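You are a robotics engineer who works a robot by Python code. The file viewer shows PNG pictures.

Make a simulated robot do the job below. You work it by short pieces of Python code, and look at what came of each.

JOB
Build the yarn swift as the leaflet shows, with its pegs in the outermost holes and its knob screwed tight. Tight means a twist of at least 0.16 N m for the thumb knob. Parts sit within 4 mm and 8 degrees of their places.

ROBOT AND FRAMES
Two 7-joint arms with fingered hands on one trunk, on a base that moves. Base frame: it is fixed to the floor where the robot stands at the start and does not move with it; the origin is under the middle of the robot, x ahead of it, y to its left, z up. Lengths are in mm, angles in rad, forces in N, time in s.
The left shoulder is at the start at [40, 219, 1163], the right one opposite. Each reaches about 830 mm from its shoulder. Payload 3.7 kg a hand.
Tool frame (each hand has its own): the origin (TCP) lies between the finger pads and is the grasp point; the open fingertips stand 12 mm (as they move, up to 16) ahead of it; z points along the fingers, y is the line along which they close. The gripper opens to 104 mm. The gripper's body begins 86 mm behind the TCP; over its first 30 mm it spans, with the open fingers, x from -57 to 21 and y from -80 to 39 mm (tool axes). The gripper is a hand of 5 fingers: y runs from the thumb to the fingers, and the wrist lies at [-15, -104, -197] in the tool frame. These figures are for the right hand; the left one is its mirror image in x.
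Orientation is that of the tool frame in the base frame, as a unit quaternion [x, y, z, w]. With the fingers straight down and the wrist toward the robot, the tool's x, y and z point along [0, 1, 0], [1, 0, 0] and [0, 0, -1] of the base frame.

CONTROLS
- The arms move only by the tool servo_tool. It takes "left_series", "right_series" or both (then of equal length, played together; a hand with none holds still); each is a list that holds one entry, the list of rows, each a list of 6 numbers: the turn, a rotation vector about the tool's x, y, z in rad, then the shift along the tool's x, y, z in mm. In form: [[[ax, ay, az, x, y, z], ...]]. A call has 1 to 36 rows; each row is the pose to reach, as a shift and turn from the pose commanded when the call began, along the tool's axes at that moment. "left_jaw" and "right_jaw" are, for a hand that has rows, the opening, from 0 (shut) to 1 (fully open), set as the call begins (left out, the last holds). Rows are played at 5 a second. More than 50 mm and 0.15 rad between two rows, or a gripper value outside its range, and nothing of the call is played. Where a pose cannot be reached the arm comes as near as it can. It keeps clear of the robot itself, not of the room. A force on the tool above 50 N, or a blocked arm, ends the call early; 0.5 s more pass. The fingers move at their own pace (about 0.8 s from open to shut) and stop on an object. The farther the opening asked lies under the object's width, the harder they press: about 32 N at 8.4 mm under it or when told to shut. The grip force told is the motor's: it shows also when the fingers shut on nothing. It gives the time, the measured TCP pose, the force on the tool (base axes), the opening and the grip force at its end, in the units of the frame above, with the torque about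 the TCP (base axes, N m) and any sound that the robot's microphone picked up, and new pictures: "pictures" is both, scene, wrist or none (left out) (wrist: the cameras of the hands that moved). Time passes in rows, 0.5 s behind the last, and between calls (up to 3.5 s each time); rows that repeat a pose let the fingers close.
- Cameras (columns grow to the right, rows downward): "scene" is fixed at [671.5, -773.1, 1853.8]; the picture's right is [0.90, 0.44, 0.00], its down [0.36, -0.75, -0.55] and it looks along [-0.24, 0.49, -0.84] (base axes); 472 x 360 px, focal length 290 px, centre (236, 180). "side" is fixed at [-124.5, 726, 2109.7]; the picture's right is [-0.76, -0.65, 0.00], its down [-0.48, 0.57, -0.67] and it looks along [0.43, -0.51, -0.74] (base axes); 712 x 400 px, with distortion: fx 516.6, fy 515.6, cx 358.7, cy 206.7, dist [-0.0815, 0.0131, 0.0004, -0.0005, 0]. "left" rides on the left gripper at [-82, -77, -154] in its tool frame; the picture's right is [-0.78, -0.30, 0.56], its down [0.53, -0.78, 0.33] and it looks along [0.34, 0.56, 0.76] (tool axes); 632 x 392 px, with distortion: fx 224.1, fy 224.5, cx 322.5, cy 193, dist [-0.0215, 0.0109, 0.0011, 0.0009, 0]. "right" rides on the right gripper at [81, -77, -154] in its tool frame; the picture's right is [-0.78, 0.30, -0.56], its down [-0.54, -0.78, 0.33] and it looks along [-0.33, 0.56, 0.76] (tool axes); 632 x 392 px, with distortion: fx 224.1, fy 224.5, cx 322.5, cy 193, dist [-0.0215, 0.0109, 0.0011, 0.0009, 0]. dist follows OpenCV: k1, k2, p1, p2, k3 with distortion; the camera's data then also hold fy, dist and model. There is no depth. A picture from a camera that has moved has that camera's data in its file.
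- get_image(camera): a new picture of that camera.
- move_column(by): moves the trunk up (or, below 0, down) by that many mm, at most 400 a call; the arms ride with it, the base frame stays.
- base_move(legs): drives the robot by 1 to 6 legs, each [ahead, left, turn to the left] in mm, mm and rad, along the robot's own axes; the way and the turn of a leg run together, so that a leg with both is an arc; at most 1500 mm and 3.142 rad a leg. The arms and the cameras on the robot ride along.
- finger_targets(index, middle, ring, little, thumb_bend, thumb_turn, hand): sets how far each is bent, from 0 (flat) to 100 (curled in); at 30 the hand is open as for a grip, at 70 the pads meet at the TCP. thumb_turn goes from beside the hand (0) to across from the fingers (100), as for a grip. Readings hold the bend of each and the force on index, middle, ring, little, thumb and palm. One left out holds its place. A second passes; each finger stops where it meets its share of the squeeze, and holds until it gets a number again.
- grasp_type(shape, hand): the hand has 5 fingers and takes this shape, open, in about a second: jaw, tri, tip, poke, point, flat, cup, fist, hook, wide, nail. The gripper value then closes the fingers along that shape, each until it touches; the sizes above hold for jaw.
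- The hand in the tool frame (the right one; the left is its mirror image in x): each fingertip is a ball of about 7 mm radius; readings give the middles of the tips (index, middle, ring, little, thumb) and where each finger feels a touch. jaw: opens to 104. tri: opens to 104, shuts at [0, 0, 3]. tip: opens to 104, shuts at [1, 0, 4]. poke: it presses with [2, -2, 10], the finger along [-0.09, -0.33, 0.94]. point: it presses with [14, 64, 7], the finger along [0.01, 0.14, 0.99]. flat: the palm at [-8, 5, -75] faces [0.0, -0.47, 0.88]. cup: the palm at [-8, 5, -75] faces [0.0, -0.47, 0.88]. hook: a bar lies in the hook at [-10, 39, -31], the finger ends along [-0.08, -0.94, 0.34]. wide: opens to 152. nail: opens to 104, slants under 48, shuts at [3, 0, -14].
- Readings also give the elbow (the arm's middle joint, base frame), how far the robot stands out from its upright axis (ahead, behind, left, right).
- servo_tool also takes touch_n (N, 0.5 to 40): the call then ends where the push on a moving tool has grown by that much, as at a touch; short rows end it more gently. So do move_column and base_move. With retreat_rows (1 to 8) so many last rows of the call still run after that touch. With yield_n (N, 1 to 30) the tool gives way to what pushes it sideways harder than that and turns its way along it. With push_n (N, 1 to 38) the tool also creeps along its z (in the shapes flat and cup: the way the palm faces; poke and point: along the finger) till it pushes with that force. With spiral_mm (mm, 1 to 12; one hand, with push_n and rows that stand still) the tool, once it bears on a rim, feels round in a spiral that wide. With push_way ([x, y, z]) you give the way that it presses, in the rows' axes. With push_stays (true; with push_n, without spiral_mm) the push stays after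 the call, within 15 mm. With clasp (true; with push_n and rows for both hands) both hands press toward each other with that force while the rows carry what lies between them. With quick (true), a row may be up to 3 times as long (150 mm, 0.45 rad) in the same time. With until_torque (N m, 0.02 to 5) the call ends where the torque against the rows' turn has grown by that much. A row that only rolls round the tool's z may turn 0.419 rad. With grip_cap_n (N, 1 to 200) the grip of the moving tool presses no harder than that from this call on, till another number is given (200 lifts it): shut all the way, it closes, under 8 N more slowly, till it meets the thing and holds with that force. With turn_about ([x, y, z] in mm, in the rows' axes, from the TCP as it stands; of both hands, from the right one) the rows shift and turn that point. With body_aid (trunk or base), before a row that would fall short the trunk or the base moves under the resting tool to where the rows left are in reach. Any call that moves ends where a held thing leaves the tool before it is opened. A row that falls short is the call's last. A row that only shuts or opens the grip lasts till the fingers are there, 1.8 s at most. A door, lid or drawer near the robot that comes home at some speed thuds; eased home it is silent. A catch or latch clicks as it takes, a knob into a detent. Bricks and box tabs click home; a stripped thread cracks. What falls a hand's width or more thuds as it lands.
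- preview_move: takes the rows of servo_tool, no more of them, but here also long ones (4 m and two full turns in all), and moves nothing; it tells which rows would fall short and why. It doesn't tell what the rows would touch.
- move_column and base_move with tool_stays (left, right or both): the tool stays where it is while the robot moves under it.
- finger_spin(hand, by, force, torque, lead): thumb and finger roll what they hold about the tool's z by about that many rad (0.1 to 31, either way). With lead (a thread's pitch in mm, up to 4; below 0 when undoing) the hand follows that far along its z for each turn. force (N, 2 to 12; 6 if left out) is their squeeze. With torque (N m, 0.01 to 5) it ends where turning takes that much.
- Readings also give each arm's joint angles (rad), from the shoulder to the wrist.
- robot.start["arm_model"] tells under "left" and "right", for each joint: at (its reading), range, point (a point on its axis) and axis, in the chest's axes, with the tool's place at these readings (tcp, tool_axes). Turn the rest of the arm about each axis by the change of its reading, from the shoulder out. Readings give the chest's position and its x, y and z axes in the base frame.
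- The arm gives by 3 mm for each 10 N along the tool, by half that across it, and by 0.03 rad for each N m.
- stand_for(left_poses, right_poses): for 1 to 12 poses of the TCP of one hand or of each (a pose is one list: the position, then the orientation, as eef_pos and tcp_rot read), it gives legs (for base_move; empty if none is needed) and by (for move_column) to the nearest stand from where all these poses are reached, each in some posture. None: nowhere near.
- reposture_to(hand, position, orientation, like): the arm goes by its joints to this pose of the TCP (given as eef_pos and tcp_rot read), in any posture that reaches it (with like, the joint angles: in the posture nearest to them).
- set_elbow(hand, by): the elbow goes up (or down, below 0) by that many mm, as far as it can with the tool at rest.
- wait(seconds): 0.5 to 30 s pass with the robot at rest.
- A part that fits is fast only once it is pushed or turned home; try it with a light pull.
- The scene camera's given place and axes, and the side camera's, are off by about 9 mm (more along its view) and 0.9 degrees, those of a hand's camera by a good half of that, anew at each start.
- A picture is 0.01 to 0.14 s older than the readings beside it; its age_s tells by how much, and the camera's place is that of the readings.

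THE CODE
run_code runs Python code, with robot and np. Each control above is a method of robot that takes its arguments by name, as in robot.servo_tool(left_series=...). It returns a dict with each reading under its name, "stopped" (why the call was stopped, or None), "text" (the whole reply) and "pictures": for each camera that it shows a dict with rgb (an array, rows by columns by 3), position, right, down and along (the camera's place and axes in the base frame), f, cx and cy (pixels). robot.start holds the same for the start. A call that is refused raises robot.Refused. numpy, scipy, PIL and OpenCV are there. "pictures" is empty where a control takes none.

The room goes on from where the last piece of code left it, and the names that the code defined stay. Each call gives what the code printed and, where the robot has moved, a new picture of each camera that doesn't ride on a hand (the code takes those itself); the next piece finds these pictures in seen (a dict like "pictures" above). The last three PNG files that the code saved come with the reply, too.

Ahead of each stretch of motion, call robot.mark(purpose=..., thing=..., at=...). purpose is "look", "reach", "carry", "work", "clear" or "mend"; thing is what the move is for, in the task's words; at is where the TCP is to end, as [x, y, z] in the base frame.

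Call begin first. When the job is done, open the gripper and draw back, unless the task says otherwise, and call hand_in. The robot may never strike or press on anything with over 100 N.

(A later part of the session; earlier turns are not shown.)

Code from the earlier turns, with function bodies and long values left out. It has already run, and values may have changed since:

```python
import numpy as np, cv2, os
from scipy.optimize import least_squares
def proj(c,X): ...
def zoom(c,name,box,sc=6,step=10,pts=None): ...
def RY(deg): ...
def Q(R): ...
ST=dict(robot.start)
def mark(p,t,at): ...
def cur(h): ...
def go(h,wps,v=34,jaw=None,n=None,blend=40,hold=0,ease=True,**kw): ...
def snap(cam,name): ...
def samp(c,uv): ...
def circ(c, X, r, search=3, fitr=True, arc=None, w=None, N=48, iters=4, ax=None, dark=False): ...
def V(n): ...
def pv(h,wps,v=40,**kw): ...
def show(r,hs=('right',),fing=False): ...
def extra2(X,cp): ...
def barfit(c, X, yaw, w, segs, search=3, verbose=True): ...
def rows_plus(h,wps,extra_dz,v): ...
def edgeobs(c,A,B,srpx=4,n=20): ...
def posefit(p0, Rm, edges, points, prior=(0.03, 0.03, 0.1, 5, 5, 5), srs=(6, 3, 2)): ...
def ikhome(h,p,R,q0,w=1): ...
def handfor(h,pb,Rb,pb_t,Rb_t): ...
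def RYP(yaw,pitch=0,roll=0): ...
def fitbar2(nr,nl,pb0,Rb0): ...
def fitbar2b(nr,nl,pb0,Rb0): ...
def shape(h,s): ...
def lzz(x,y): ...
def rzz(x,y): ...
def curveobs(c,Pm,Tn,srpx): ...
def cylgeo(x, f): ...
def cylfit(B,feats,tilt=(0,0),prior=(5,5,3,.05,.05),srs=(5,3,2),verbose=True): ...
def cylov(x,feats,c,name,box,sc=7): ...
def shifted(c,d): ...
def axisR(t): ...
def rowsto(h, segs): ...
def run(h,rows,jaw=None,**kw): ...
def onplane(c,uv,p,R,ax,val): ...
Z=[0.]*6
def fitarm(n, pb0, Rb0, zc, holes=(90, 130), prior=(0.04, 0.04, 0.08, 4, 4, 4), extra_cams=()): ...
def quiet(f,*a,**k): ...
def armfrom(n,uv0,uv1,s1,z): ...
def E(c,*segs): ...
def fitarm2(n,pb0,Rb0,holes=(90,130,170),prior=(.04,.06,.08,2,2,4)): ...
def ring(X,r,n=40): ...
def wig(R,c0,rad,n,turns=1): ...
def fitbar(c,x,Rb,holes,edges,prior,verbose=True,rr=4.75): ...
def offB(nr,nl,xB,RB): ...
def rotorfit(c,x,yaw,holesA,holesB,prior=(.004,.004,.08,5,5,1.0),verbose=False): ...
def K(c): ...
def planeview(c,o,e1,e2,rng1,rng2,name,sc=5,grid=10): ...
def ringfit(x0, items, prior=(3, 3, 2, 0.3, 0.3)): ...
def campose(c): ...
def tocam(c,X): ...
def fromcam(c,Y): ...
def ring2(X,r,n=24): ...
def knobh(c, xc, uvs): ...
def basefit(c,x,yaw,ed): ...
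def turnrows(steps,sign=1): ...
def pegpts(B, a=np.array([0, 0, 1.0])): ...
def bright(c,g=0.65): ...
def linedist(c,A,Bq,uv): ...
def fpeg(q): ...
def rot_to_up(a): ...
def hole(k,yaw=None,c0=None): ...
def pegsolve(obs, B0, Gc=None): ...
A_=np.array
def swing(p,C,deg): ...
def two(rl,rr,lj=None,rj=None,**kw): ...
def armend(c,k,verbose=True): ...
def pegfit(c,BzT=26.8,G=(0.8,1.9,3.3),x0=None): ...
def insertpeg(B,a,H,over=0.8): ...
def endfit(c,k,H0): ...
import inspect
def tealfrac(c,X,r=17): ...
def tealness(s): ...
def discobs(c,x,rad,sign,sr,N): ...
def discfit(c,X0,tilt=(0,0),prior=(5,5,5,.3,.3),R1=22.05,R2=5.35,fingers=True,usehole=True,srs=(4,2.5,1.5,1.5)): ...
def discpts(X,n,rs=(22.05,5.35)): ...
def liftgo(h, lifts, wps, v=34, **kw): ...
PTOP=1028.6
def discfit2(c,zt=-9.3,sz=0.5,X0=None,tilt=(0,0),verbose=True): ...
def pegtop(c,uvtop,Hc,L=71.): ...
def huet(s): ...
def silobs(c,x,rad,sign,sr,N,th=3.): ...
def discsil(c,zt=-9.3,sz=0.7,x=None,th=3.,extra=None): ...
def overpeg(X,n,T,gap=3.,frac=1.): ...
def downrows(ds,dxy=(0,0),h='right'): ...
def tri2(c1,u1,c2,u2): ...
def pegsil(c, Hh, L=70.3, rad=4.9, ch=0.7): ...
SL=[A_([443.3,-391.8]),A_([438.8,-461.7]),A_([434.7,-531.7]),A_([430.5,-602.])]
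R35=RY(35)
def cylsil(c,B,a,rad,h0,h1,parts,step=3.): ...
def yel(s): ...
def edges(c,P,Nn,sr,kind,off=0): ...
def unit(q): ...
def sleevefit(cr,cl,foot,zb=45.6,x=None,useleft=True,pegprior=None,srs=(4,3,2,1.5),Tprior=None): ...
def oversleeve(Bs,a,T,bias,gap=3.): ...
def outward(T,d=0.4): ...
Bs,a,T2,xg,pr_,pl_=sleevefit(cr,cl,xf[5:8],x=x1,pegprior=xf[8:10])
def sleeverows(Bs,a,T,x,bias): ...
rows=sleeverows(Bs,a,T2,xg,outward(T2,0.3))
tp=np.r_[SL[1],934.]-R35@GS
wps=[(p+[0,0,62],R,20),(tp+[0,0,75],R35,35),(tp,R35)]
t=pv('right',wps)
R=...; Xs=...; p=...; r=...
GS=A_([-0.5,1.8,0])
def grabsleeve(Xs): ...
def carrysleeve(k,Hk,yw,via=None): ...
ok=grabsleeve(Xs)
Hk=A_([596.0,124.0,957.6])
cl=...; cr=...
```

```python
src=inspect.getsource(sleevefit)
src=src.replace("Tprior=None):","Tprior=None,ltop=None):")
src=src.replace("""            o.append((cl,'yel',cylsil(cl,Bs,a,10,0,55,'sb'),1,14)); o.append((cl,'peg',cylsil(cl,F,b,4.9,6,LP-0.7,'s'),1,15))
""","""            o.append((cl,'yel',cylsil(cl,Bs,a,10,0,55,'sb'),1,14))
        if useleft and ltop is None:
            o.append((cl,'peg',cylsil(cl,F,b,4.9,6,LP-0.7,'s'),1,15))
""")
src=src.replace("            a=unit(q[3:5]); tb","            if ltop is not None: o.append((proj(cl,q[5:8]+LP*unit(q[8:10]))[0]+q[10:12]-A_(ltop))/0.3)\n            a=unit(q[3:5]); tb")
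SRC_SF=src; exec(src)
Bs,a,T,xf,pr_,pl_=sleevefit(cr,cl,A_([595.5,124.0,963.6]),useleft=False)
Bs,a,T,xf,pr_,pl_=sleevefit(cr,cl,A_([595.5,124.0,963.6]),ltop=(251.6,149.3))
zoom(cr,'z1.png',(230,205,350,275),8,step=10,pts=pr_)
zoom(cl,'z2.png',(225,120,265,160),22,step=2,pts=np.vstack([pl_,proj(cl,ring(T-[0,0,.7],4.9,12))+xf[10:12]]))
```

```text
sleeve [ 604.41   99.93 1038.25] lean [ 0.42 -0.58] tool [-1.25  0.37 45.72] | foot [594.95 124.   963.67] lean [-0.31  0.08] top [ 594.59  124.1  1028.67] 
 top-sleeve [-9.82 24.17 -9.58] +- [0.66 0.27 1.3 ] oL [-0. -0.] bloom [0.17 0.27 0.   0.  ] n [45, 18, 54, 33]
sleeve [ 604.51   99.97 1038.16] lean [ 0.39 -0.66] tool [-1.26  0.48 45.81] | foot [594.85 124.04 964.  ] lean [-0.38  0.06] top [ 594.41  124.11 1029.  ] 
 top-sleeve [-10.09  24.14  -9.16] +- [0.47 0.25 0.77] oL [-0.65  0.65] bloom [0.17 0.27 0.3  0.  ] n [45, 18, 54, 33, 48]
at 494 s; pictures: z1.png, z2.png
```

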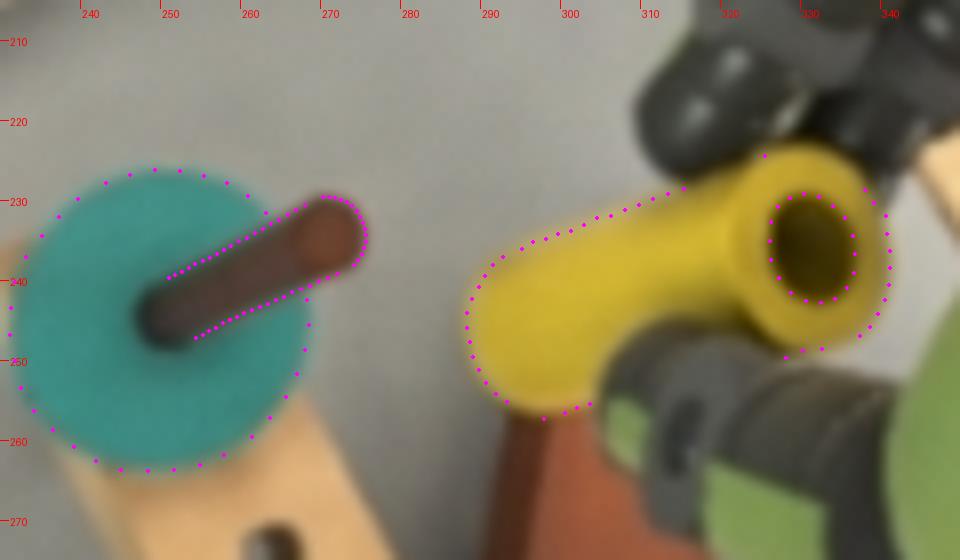

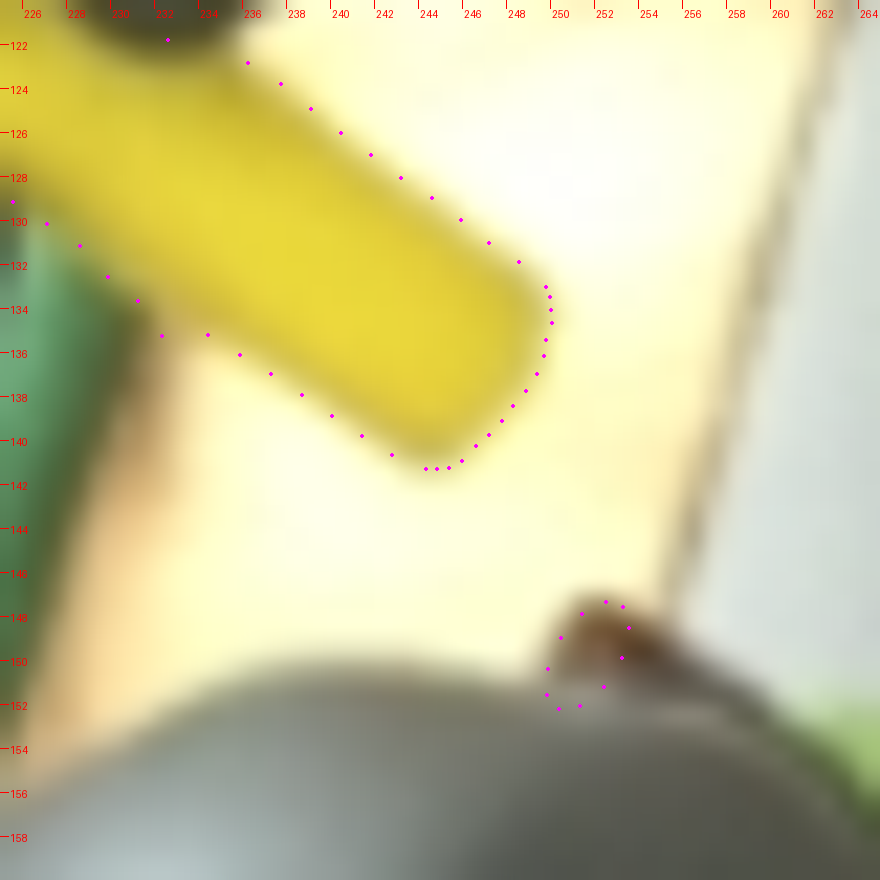

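```python
p1,R1=oversleeve(Bs,a,T,outward(T))
r=run('right',rowsto('right',[(p1+[0,0,3],R1,3),(p1,R1,2)]),touch_n=2); show(r,fing=True)
cr=snap('right','right132'); cl=snap('left','left82')
x1=xf.copy(); x1[:3]=T+[0,0,3]; x1[3:5]=0
Bs,a,T2,xg,pr_,pl_=sleevefit(cr,cl,xf[5:8],x=x1,pegprior=xf[8:10],ltop=(251.6,149.3))
zoom(cr,'z1.png',(240,205,360,285),8,step=10,pts=pr_)
zoom(cl,'z2.png',(225,120,265,160),22,step=2,pts=np.vstack([pl_,proj(cl,ring(T2-[0,0,.7],4.9,12))+xg[10:12]]))
```

```text
dev right [0.25 0.49 0.02] [ 0.04  0.06 -0.02]
t 496.2 stopped None
right [ 593.22  126.14 1077.79] ypr [24.76 -0.1  -0.81] F [0.4, 0.4, 0.1] M [0.01, -0.02, -0.01] w 13.1 grip 4.0 elb [426.6, -194.2, 1170.8] q [1.576, -0.017, -1.185, 1.361, 0.979, -1.536, 0.838]
  tips [[9.1, 11.7, 3.7], [-8.6, 14.5, 3.4], [-25.0, -5.3, -64.1], [-36.3, -7.2, -68.9], [0.1, -15.6, 2.9]] ff [0.9, 3.2, 0.0, 0.0, 3.7, 0.0] touch [[5.5, 6.4, 2.4], [-6.5, 9.5, 3.6], None, None, [-1.8, -8.8, 3.3]]
  >> right joints allow a turn about the tool's z of [1.047, -1.571]
 picdev right [ 0.75 -0.36 -0.68]
 picdev left [-1.2  -0.01  0.05]
sleeve [ 594.65  124.67 1032.1 ] lean [-0.12 -0.05] tool [-1.18  0.51 45.56] | foot [596.26 123.67 963.55] lean [-0.43  0.04] top [ 595.78  123.72 1028.55] 
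 top-sleeve [ 1.13 -0.95 -3.56] +- [0.66 0.38 0.92] oL [-0.45  0.43] bloom [0.19 0.28 0.23 0.  ] n [46, 18, 27, 33, 32]
at 496 s; pictures: scene, side, z1.png, z2.png
```

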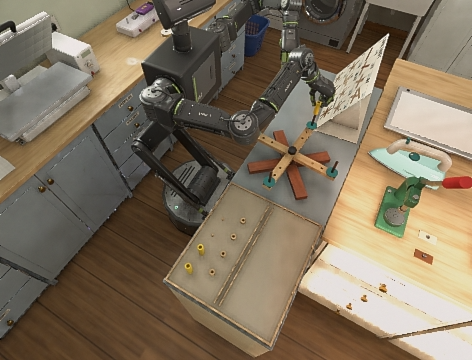

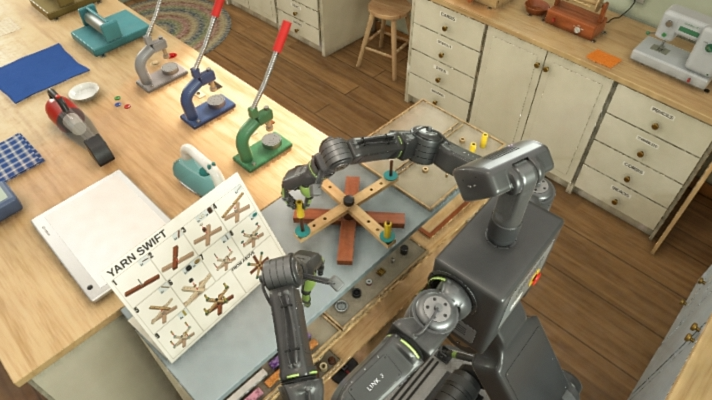

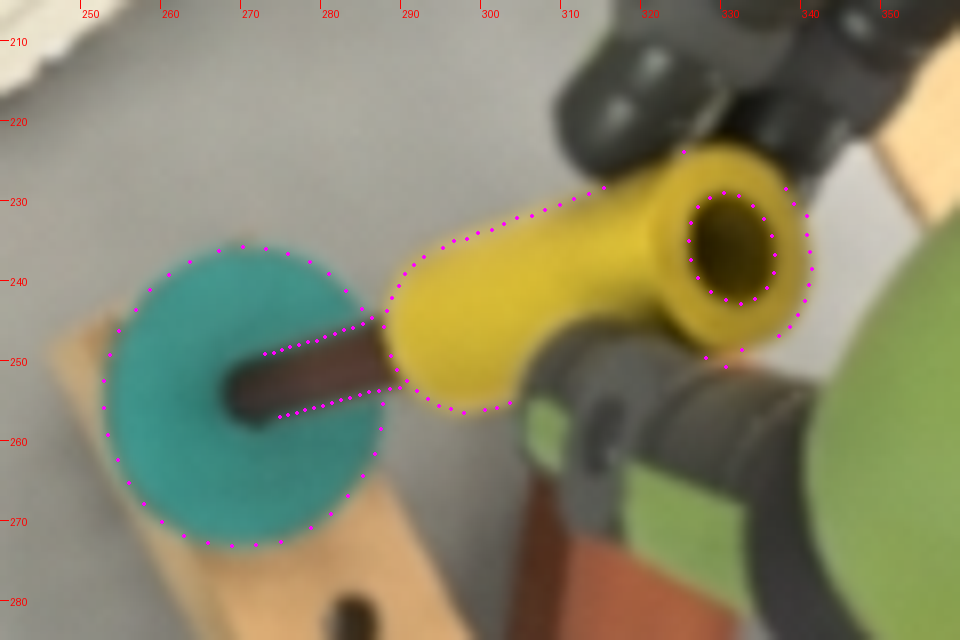

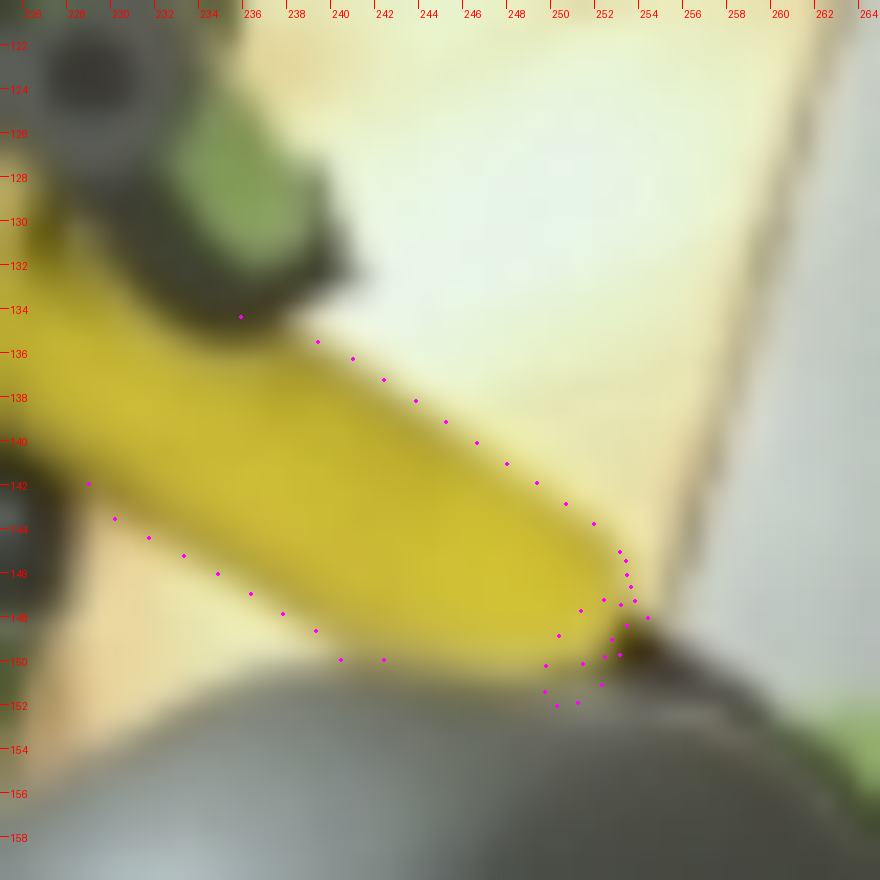

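```python
rows=sleeverows(Bs,a,T2,xg,outward(T2,0.3)+A_([-0.4,0.05]))
r=run('right',rows,touch_n=2.0); show(r,fing=True)
cr=snap('right','right133')
zoom(cr,'z1.png',(250,195,370,285),8,step=10)
```

```text
start [ 0.78 -0.6 ] end [ 1.39 -0.93] down 67.75331005799713
 dev right [0.02 0.47 0.41] [ 0.07  0.09 -0.05]
t 500.2 stopped None
right [ 594.78  125.25 1009.99] ypr [24.78 -0.05 -0.73] F [0.8, 0.7, 0.7] M [-0.02, 0.03, -0.02] w 13.1 grip 4.3 elb [423.7, -205.7, 1131.8] q [1.466, 0.017, -1.278, 1.417, 0.902, -1.442, 0.89]
  tips [[8.3, 13.0, 3.9], [-8.6, 14.5, 3.4], [-25.1, -6.0, -63.3], [-37.4, -7.1, -68.3], [0.7, -14.0, 3.2]] ff [0.9, 3.5, 0.0, 0.0, 4.0, 0.0] touch [[5.3, 8.1, 3.2], [-7.6, 8.9, 3.7], None, None, [-1.3, -7.5, 2.9]]
  >> right joints allow a turn about the tool's z of [1.222, -1.571]
 picdev right [-0.12  0.13 -0.39]
at 500 s; pictures: scene, side, z1.png
```

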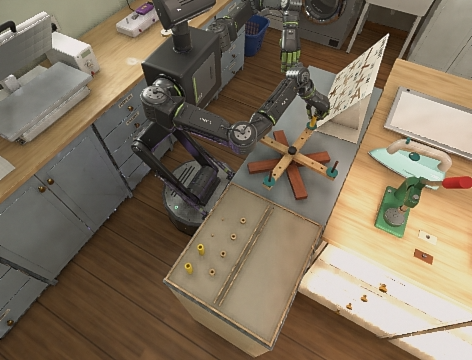

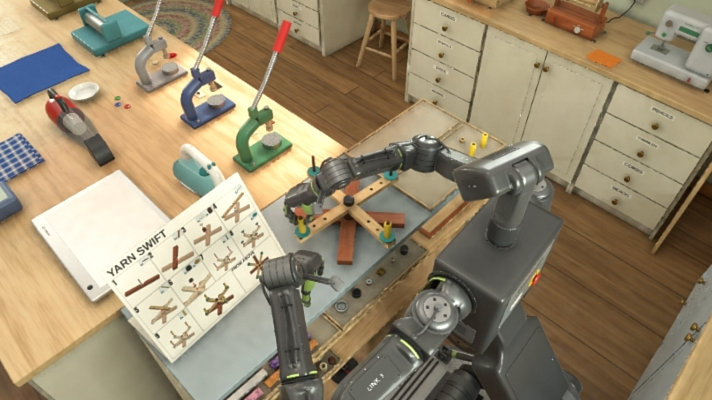

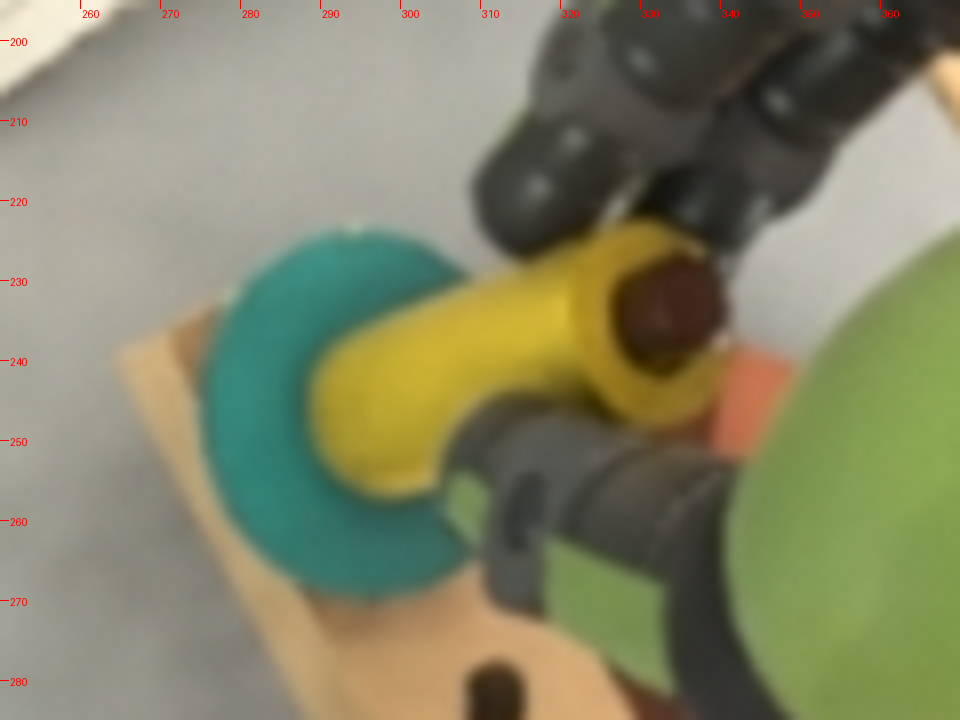

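```python
def nextsleeve(k,name,via=None,yw=35,checkname=None):
    global cr,cl,Xs
    p,R=cur('right')
    mark('clear','yellow sleeve',p+[0,0,55])
    r=run('right',[Z]*2,jaw=0.33)
    c=snap('right',checkname); zoom(c,'z2.png',(250,195,370,285),8,step=10)
    p,R=cur('right'); Rg=RY(yw)
    tp=np.r_[SL[k],934.]-Rg@GS
    wps=[(p+[0,0,62],R,20)]+([(A_(via,float),Rg,40)] if via else [])+[(tp+[0,0,75],Rg,35),(tp,Rg)]
    t=pv('right',wps); print(t)
    if not t.startswith('every'): return False
    mark('reach','yellow sleeve',tp)
    r=go('right',wps,v=40); show(r,fing=True)
    cr=snap('right',name); p,R=cur('right')
    Xs,rs,e=circ(cr,np.r_[SL[k],943.6],5.3,3); print(Xs,rs,e,R.T@(Xs-p))
    zoom(cr,'z1.png',(270,190,370,290),7,pts=np.vstack([proj(cr,ring(Xs,10,24)),proj(cr,ring(Xs,rs,16)),proj(cr,ring(Xs-[0,0,55.2],10,24))]))
    return True
nextsleeve(2,'right135',via=(500,-280,1064),checkname='right134')
```

```text
dev right [0.04 0.33 0.69] [ 0.04  0.02 -0.03]
 picdev right [-0.14  0.04 -0.2 ]
every row is in reach
 dev right [-0.78 -2.23  1.1 ] [-0.06 -0.36 -0.03]
t 507.2 stopped None
right [ 433.39 -533.07  934.54] ypr [34.99 -0.14 -0.14] F [0.5, -0.4, -0.3] M [-0.02, -0.04, -0.02] w 34.7 grip 0.2 elb [78.5, -535.3, 1190.2] q [0.962, 1.77, -1.18, 1.576, 2.239, -0.949, -1.028]
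  tips [[8.8, 23.7, 3.6], [-7.8, 24.6, 3.7], [-24.5, -7.5, -53.8], [-35.7, -8.2, -61.4], [0.9, -25.0, 2.6]] ff [0.1, 0.1, 0.1, 0.0, 0.1, 0.0] touch None
  >> right joints allow a turn about the tool's z of [0.698, -2.269]
 picdev right [ 1.04 -3.42  0.01]
[ 435.89 -531.11  943.6 ] 5.364690702094614 0.06193619636225843 [ 1.26  3.55 -9.05]
at 507 s; pictures: scene, side, z2.png, z1.png
```

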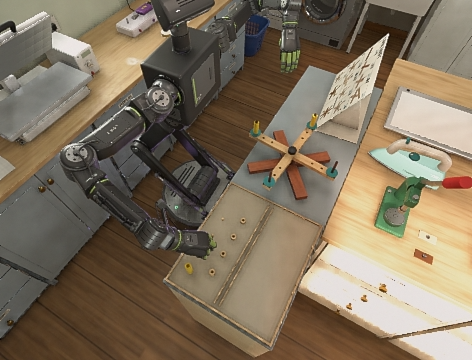

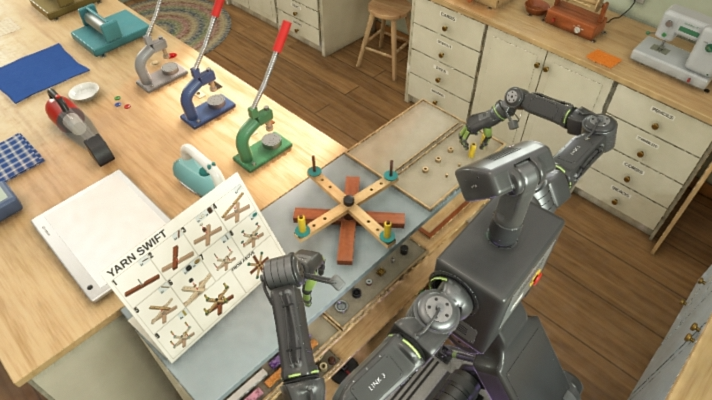

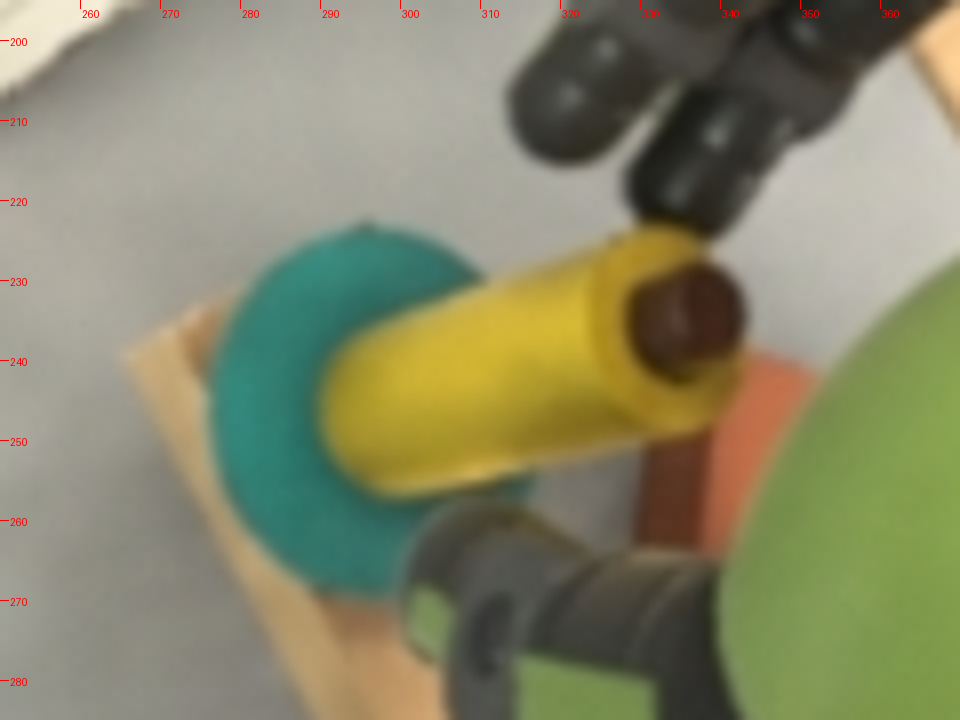

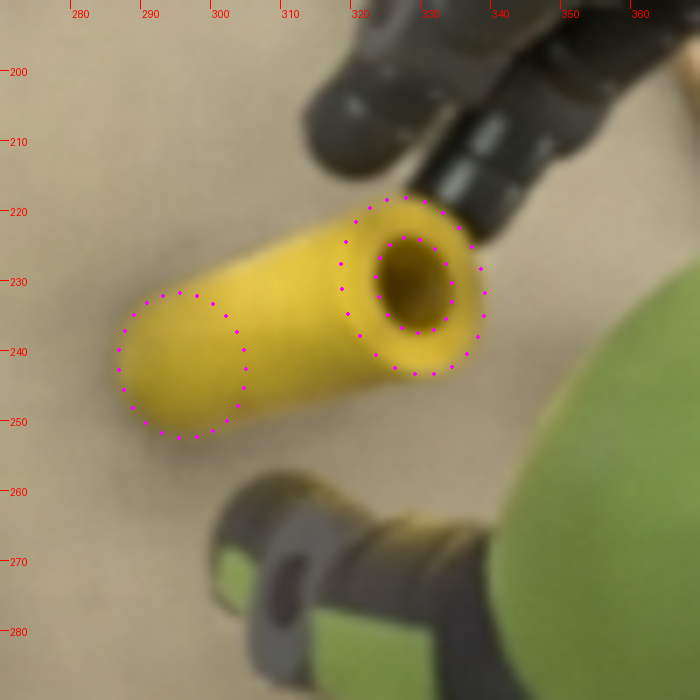

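```python
def seatfit(c,foot,verbose=True):
    # disc top centre F, common axis, the sleeve's gap over the disc, its length, the peg's top
    x=np.r_[foot,0,0,0,55.,65.,0,0,0.,0.]; x0=x.copy()
    def geo(x):
        F,a=x[:3],unit(x[3:5]); Bs=F+x[5]*a+[x[8],x[9],0]; o=[]
        o.append(('yel',cylsil(c,Bs,a,10,0,x[6],'sbt',step=4),10))
        o.append(('peg',cylsil(c,F,a,4.9,0,x[7]-.7,'t'),11))
        v=c['position']-F; v[2]=0; v/=np.linalg.norm(v); w=np.cross([0,0,1],v); dd=A_([np.cos(an)*v+np.sin(an)*w for an in np.radians(np.arange(0,360,6))])
        o.append(('teal',(F+22.05*dd-np.outer(dd@v>0,[0,0,3.]),dd),11)); return o
    for sr in(5,4,3,2,1.5):
        ob=[edges(c,*PN,sr,k) for k,PN,bi in geo(x)]
        def f(q):
            o=[]
            for (k,PN,bi),(ok,uo,nn) in zip(geo(q),ob):
                e=(((proj(c,PN[0])-uo)*nn).sum(1)-q[bi])[ok]/0.3; o.append(np.sign(e)*np.sqrt(np.log1p(e*e))*0.7)
            o.append((q-x0)[[2,3,4,6,7,8,9]]/[1.5,.02,.02,.2,4,.4,.4]); o.append((q[10:]-.2)/.15); return np.concatenate(o)
        s_=least_squares(f,x,x_scale=[1,1,1,.02,.02,1,1,1,1,1,.3,.3]); x=s_.x
    sd=np.sqrt(np.diag(np.linalg.pinv(s_.jac.T@s_.jac)))
    print('disc top',x[:3],'lean',np.degrees(x[3:5]),'gap',round(x[5],1),'+-',round(sd[5],1),'peg top over disc',round(x[7],1),'+-',round(sd[7],1),'n',[int(o[0].sum()) for o in ob])
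    return x,np.vstack([o[1][o[0]] for o in ob]),np.vstack([proj(c,PN[0]) for k,PN,bi in geo(x)])
c=V('right134'); x_,u_,m_=seatfit(c,A_([596,124,963.6])); zoom(c,'z1.png',(265,210,355,280),11,pts=u_)
c=V('left80'); x_,u_,m_=seatfit(c,A_([402.5,-15.5,963.6])); zoom(c,'z2.png',(340,35,395,92),15,pts=u_)
```

```text
disc top [596.52 123.63 964.91] lean [-0.58  0.22] gap 1.6 +- 0.9 peg top over disc 63.9 +- 1.1 n [43, 15, 37]
disc top [406.27 -19.91 962.74] lean [-0.83  0.63] gap -1.5 +- 0.7 peg top over disc 58.8 +- 0.8 n [49, 15, 43]
at 507 s; pictures: z1.png, z2.png
```

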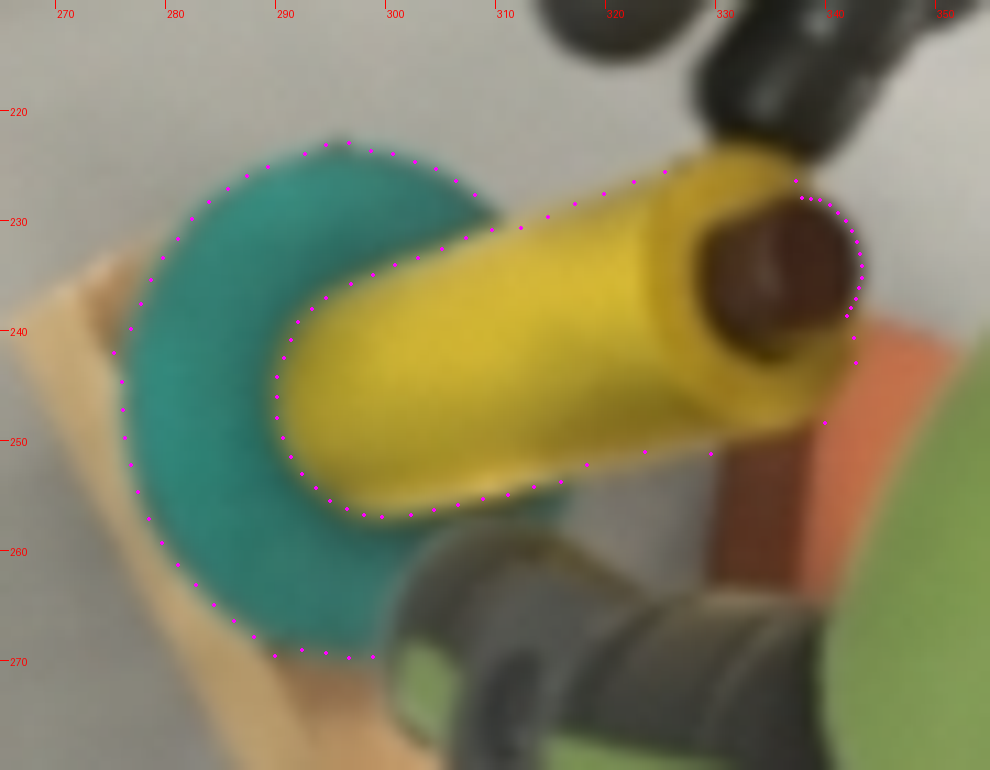

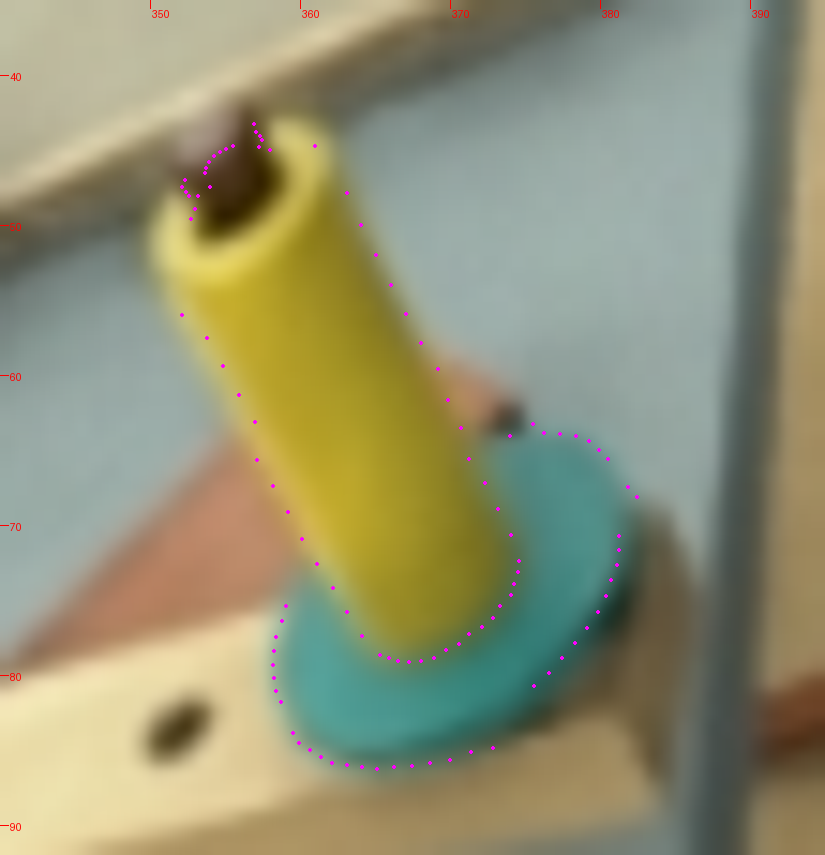

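```python
ok=grabsleeve(Xs)
Hk=A_([736.6,-72.0,957.6])
if ok and carrysleeve('B+',Hk,25):
    cr=snap('right','right136'); cl=snap('left','left83')
    Bs,a,T,xf,pr_,pl_=sleevefit(cr,cl,Hk+[0,0,6.2])
    zoom(cr,'z1.png',(225,205,350,275),8,step=10,pts=pr_)
    zoom(cl,'z2.png',(195,55,275,125),12,step=5,pts=pl_)
```

```text
dev right [0.64 0.95 0.36] [-0.1  -0.2  -0.03]
t 509.2 stopped None
right [ 434.33 -531.5   934.64] ypr [34.99 -0.14 -0.27] F [-0.6, -0.4, -0.2] M [0.02, 0.02, 0.0] w 15.1 grip 5.9 elb [76.2, -533.4, 1194.3] q [0.96, 1.768, -1.173, 1.587, 2.229, -0.946, -1.012]
  tips [[7.7, 14.9, 3.8], [-8.8, 13.2, 3.8], [-25.2, -6.7, -64.3], [-37.1, -6.0, -69.4], [0.6, -14.2, 3.1]] ff [2.4, 2.6, 0.1, 0.0, 4.3, 0.0] touch [[5.7, 9.3, 2.7], [-5.9, 9.0, 4.3], None, None, [1.5, -7.5, 3.0]]
  >> right_mean force [-0.1, -0.07, 0.13]
  >> right joints allow a turn about the tool's z of [0.698, -2.269]
23
every row is in reach
 dev right [-0.22 -0.36  0.6 ] [ 0.04 -0.16  0.42]
t 515.0 stopped None
right [ 743.    -95.63 1084.51] ypr [25.24 -0.09 -0.02] F [-0.5, -0.1, -0.5] M [-0.01, -0.02, 0.01] w 13.2 grip 6.3 elb [417.4, -292.7, 1166.7] q [1.567, 0.284, -1.044, 0.955, 1.147, -1.347, 0.148]
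  tips [[8.8, 13.0, 3.4], [-8.8, 13.2, 3.8], [-25.6, -5.2, -64.4], [-36.8, -5.9, -70.5], [-0.9, -15.3, 2.9]] ff [2.9, 2.3, 0.0, 0.0, 4.3, 0.1] touch [[6.2, 9.2, 3.9], [-6.2, 7.9, 4.6], None, None, [0.1, -9.0, 3.1]]
  >> right joints allow a turn about the tool's z of [1.396, -0.524]
 picdev right [-0.06 -0.15 -0.77]
 picdev left [-0.97 -0.14  0.05]
sleeve [ 745.11  -96.99 1038.36] lean [-1.52  2.85] tool [-2.06  1.29 45.89] | foot [736.18 -72.46 964.43] lean [-0.24  0.11] top [ 735.91  -72.33 1029.43] 
 top-sleeve [-9.2  24.66 -8.93] +- [0.42 0.22 0.77] oL [-0.86  0.58] bloom [0.3  0.37 0.3  0.23] n [49, 18, 54, 33, 50, 36, 19]
at 515 s; pictures: scene, side, z1.png, z2.png
```

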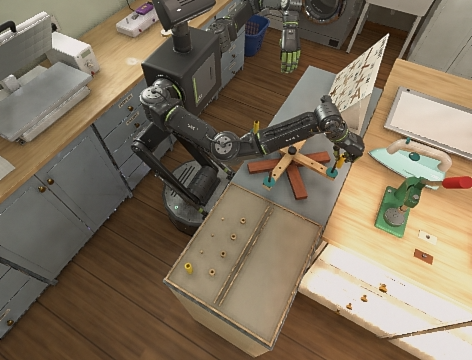

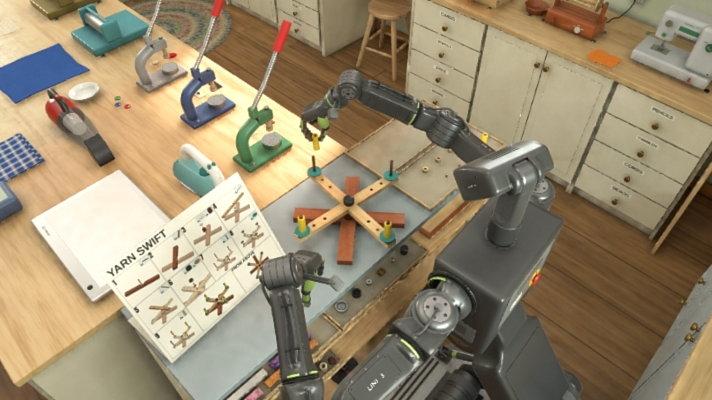

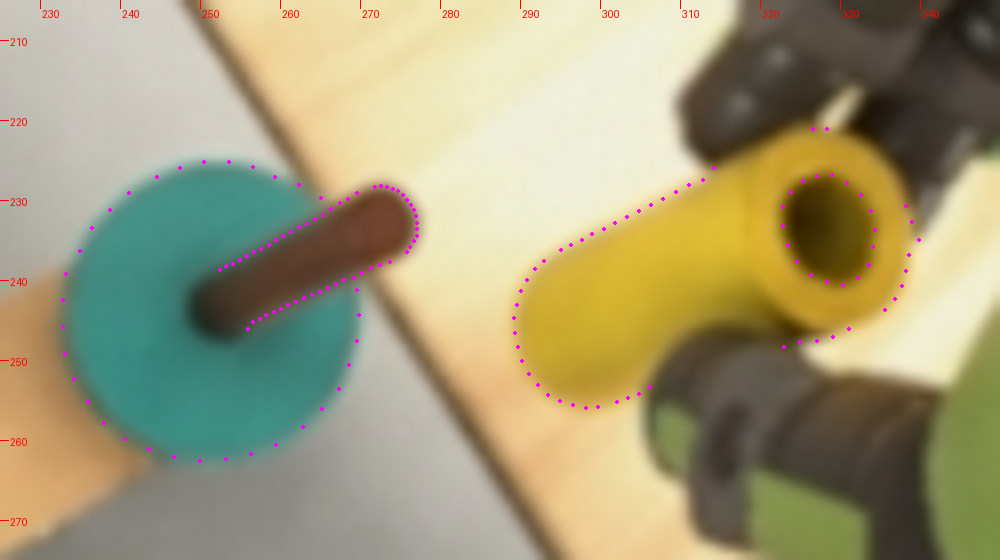

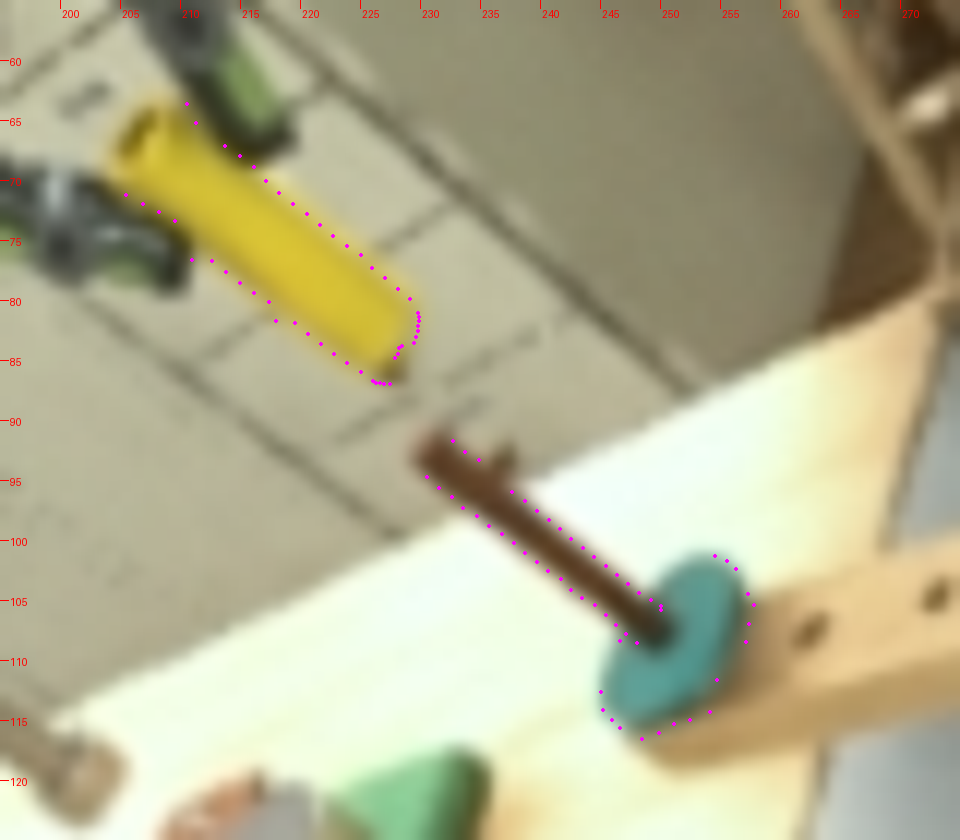

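```python
p1,R1=oversleeve(Bs,a,T,outward(T,0.6))
r=run('right',rowsto('right',[(p1+[0,0,3],R1,3),(p1,R1,2)]),touch_n=2); show(r,fing=True)
cr=snap('right','right137'); cl=snap('left','left84')
x1=xf.copy(); x1[:3]=T+[0,0,3]; x1[3:5]=0
Bs,a,T2,xg,pr_,pl_=sleevefit(cr,cl,xf[5:8],x=x1,pegprior=xf[8:10])
zoom(cr,'z1.png',(240,205,360,285),8,step=10,pts=pr_)
zoom(cl,'z2.png',(195,55,275,125),12,step=5,pts=pl_)
```

```text
dev right [ 1.11  1.89 -0.07] [-0.21  0.17  0.04]
t 516.8 stopped None
right [ 735.89  -72.88 1078.35] ypr [25.24  0.15  3.14] F [-0.8, -0.6, 0.5] M [-0.03, -0.01, -0.03] w 13.2 grip 6.4 elb [419.5, -283.3, 1165.0] q [1.552, 0.257, -1.028, 0.958, 1.159, -1.349, 0.192]
  tips [[7.5, 13.5, 4.2], [-8.8, 13.2, 3.8], [-25.6, -5.2, -64.4], [-36.8, -5.9, -70.5], [-0.9, -15.3, 2.9]] ff [3.2, 2.7, 0.0, 0.0, 4.7, 0.1] touch [[6.0, 9.6, 3.6], [-6.0, 8.8, 3.9], None, None, [-0.2, -9.8, 3.4]]
  >> right joints allow a turn about the tool's z of [1.396, -0.524]
 picdev right [1.88 0.06 1.37]
 picdev left [-0.74 -0.05  0.05]
sleeve [ 735.33  -71.2  1033.05] lean [ 2.18 -0.59] tool [-0.56 -0.   45.63] | foot [736.55 -72.83 964.81] lean [-0.22  0.15] top [ 736.31  -72.66 1029.81] 
 top-sleeve [ 0.97 -1.46 -3.24] +- [0.44 0.31 0.9 ] oL [-0.96  0.43] bloom [0.26 0.35 0.27 0.22] n [48, 18, 26, 32, 51, 37, 21]
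at 517 s; pictures: scene, side, z1.png, z2.png
```

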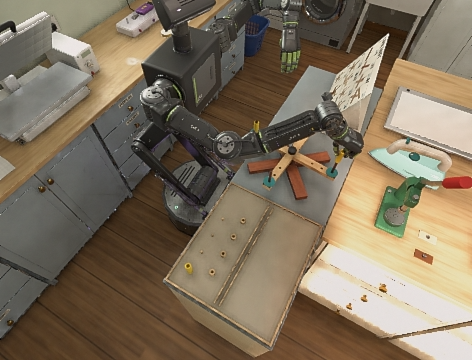

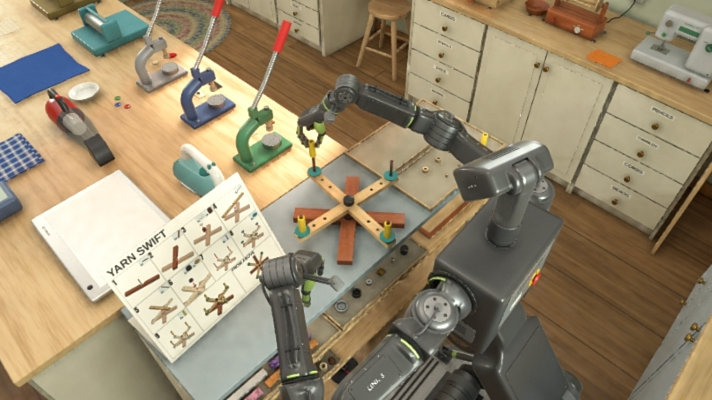

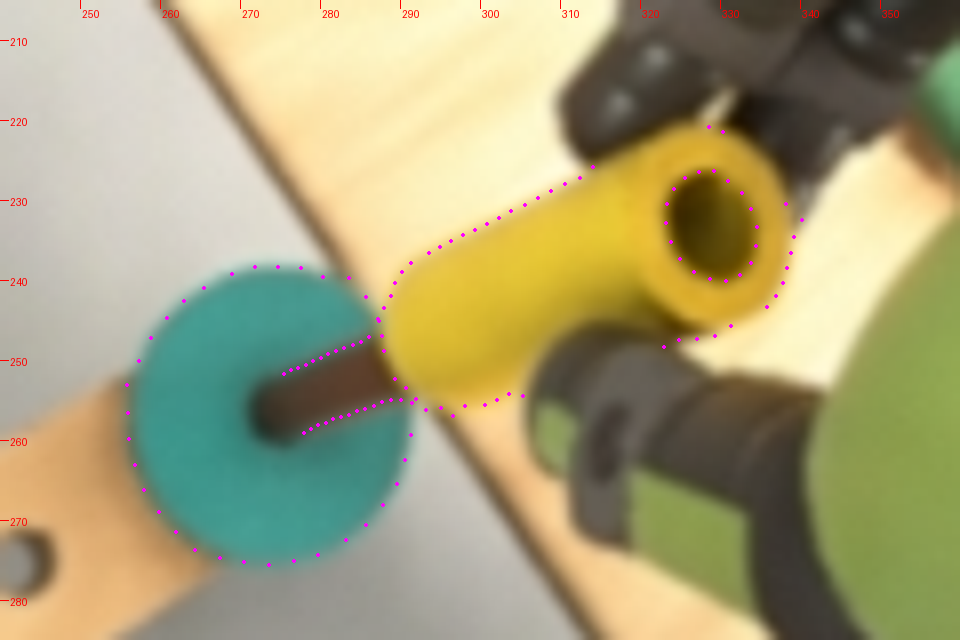

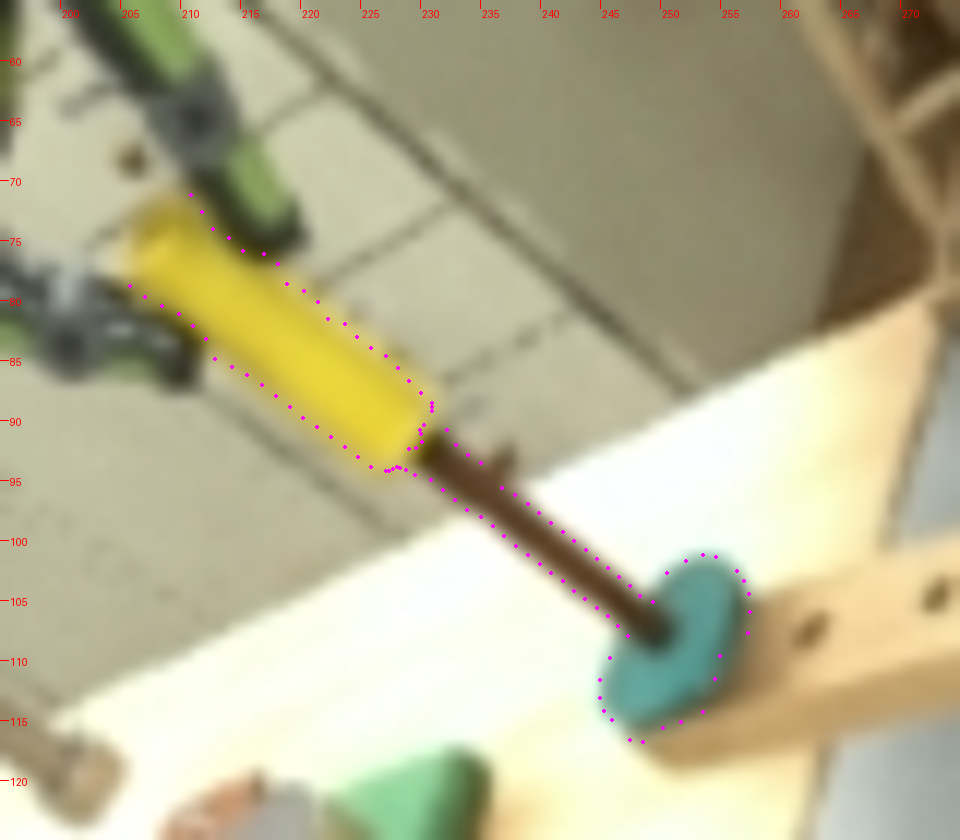

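```python
rows=sleeverows(Bs,a,T2,xg,outward(T2,0.35))
r=run('right',rows,touch_n=2.0); show(r,fing=True)
cr=snap('right','right138'); cl=snap('left','left85')
zoom(cr,'z1.png',(250,195,370,285),8,step=10)
zoom(cl,'z2.png',(195,55,275,125),10,step=5)
```

```text
start [ 1.32 -1.52] end [-0.54 -1.08] down 67.43523394668667
 dev right [0.94 0.95 0.39] [-0.09  0.08 -0.  ]
t 520.8 stopped None
right [ 735.99  -73.72 1011.3 ] ypr [25.27  0.24  3.09] F [0.5, 0.0, 0.7] M [0.0, 0.04, 0.0] w 13.3 grip 5.7 elb [413.8, -293.5, 1121.7] q [1.417, 0.293, -1.044, 1.038, 1.103, -1.258, 0.216]
  tips [[7.5, 13.5, 4.2], [-7.8, 13.0, 4.2], [-25.6, -5.2, -64.4], [-36.8, -5.9, -70.5], [-0.9, -15.3, 2.9]] ff [3.3, 2.8, 0.0, 0.0, 4.8, 0.1] touch [[6.6, 9.2, 4.0], [-6.3, 9.2, 4.4], None, None, [0.7, -8.4, 2.1]]
  >> right joints allow a turn about the tool's z of [1.396, -0.698]
 picdev right [ 1.27 -0.27 -0.13]
 picdev left [-0.8  -0.03  0.06]
at 521 s; pictures: scene, side, z1.png, z2.png
```

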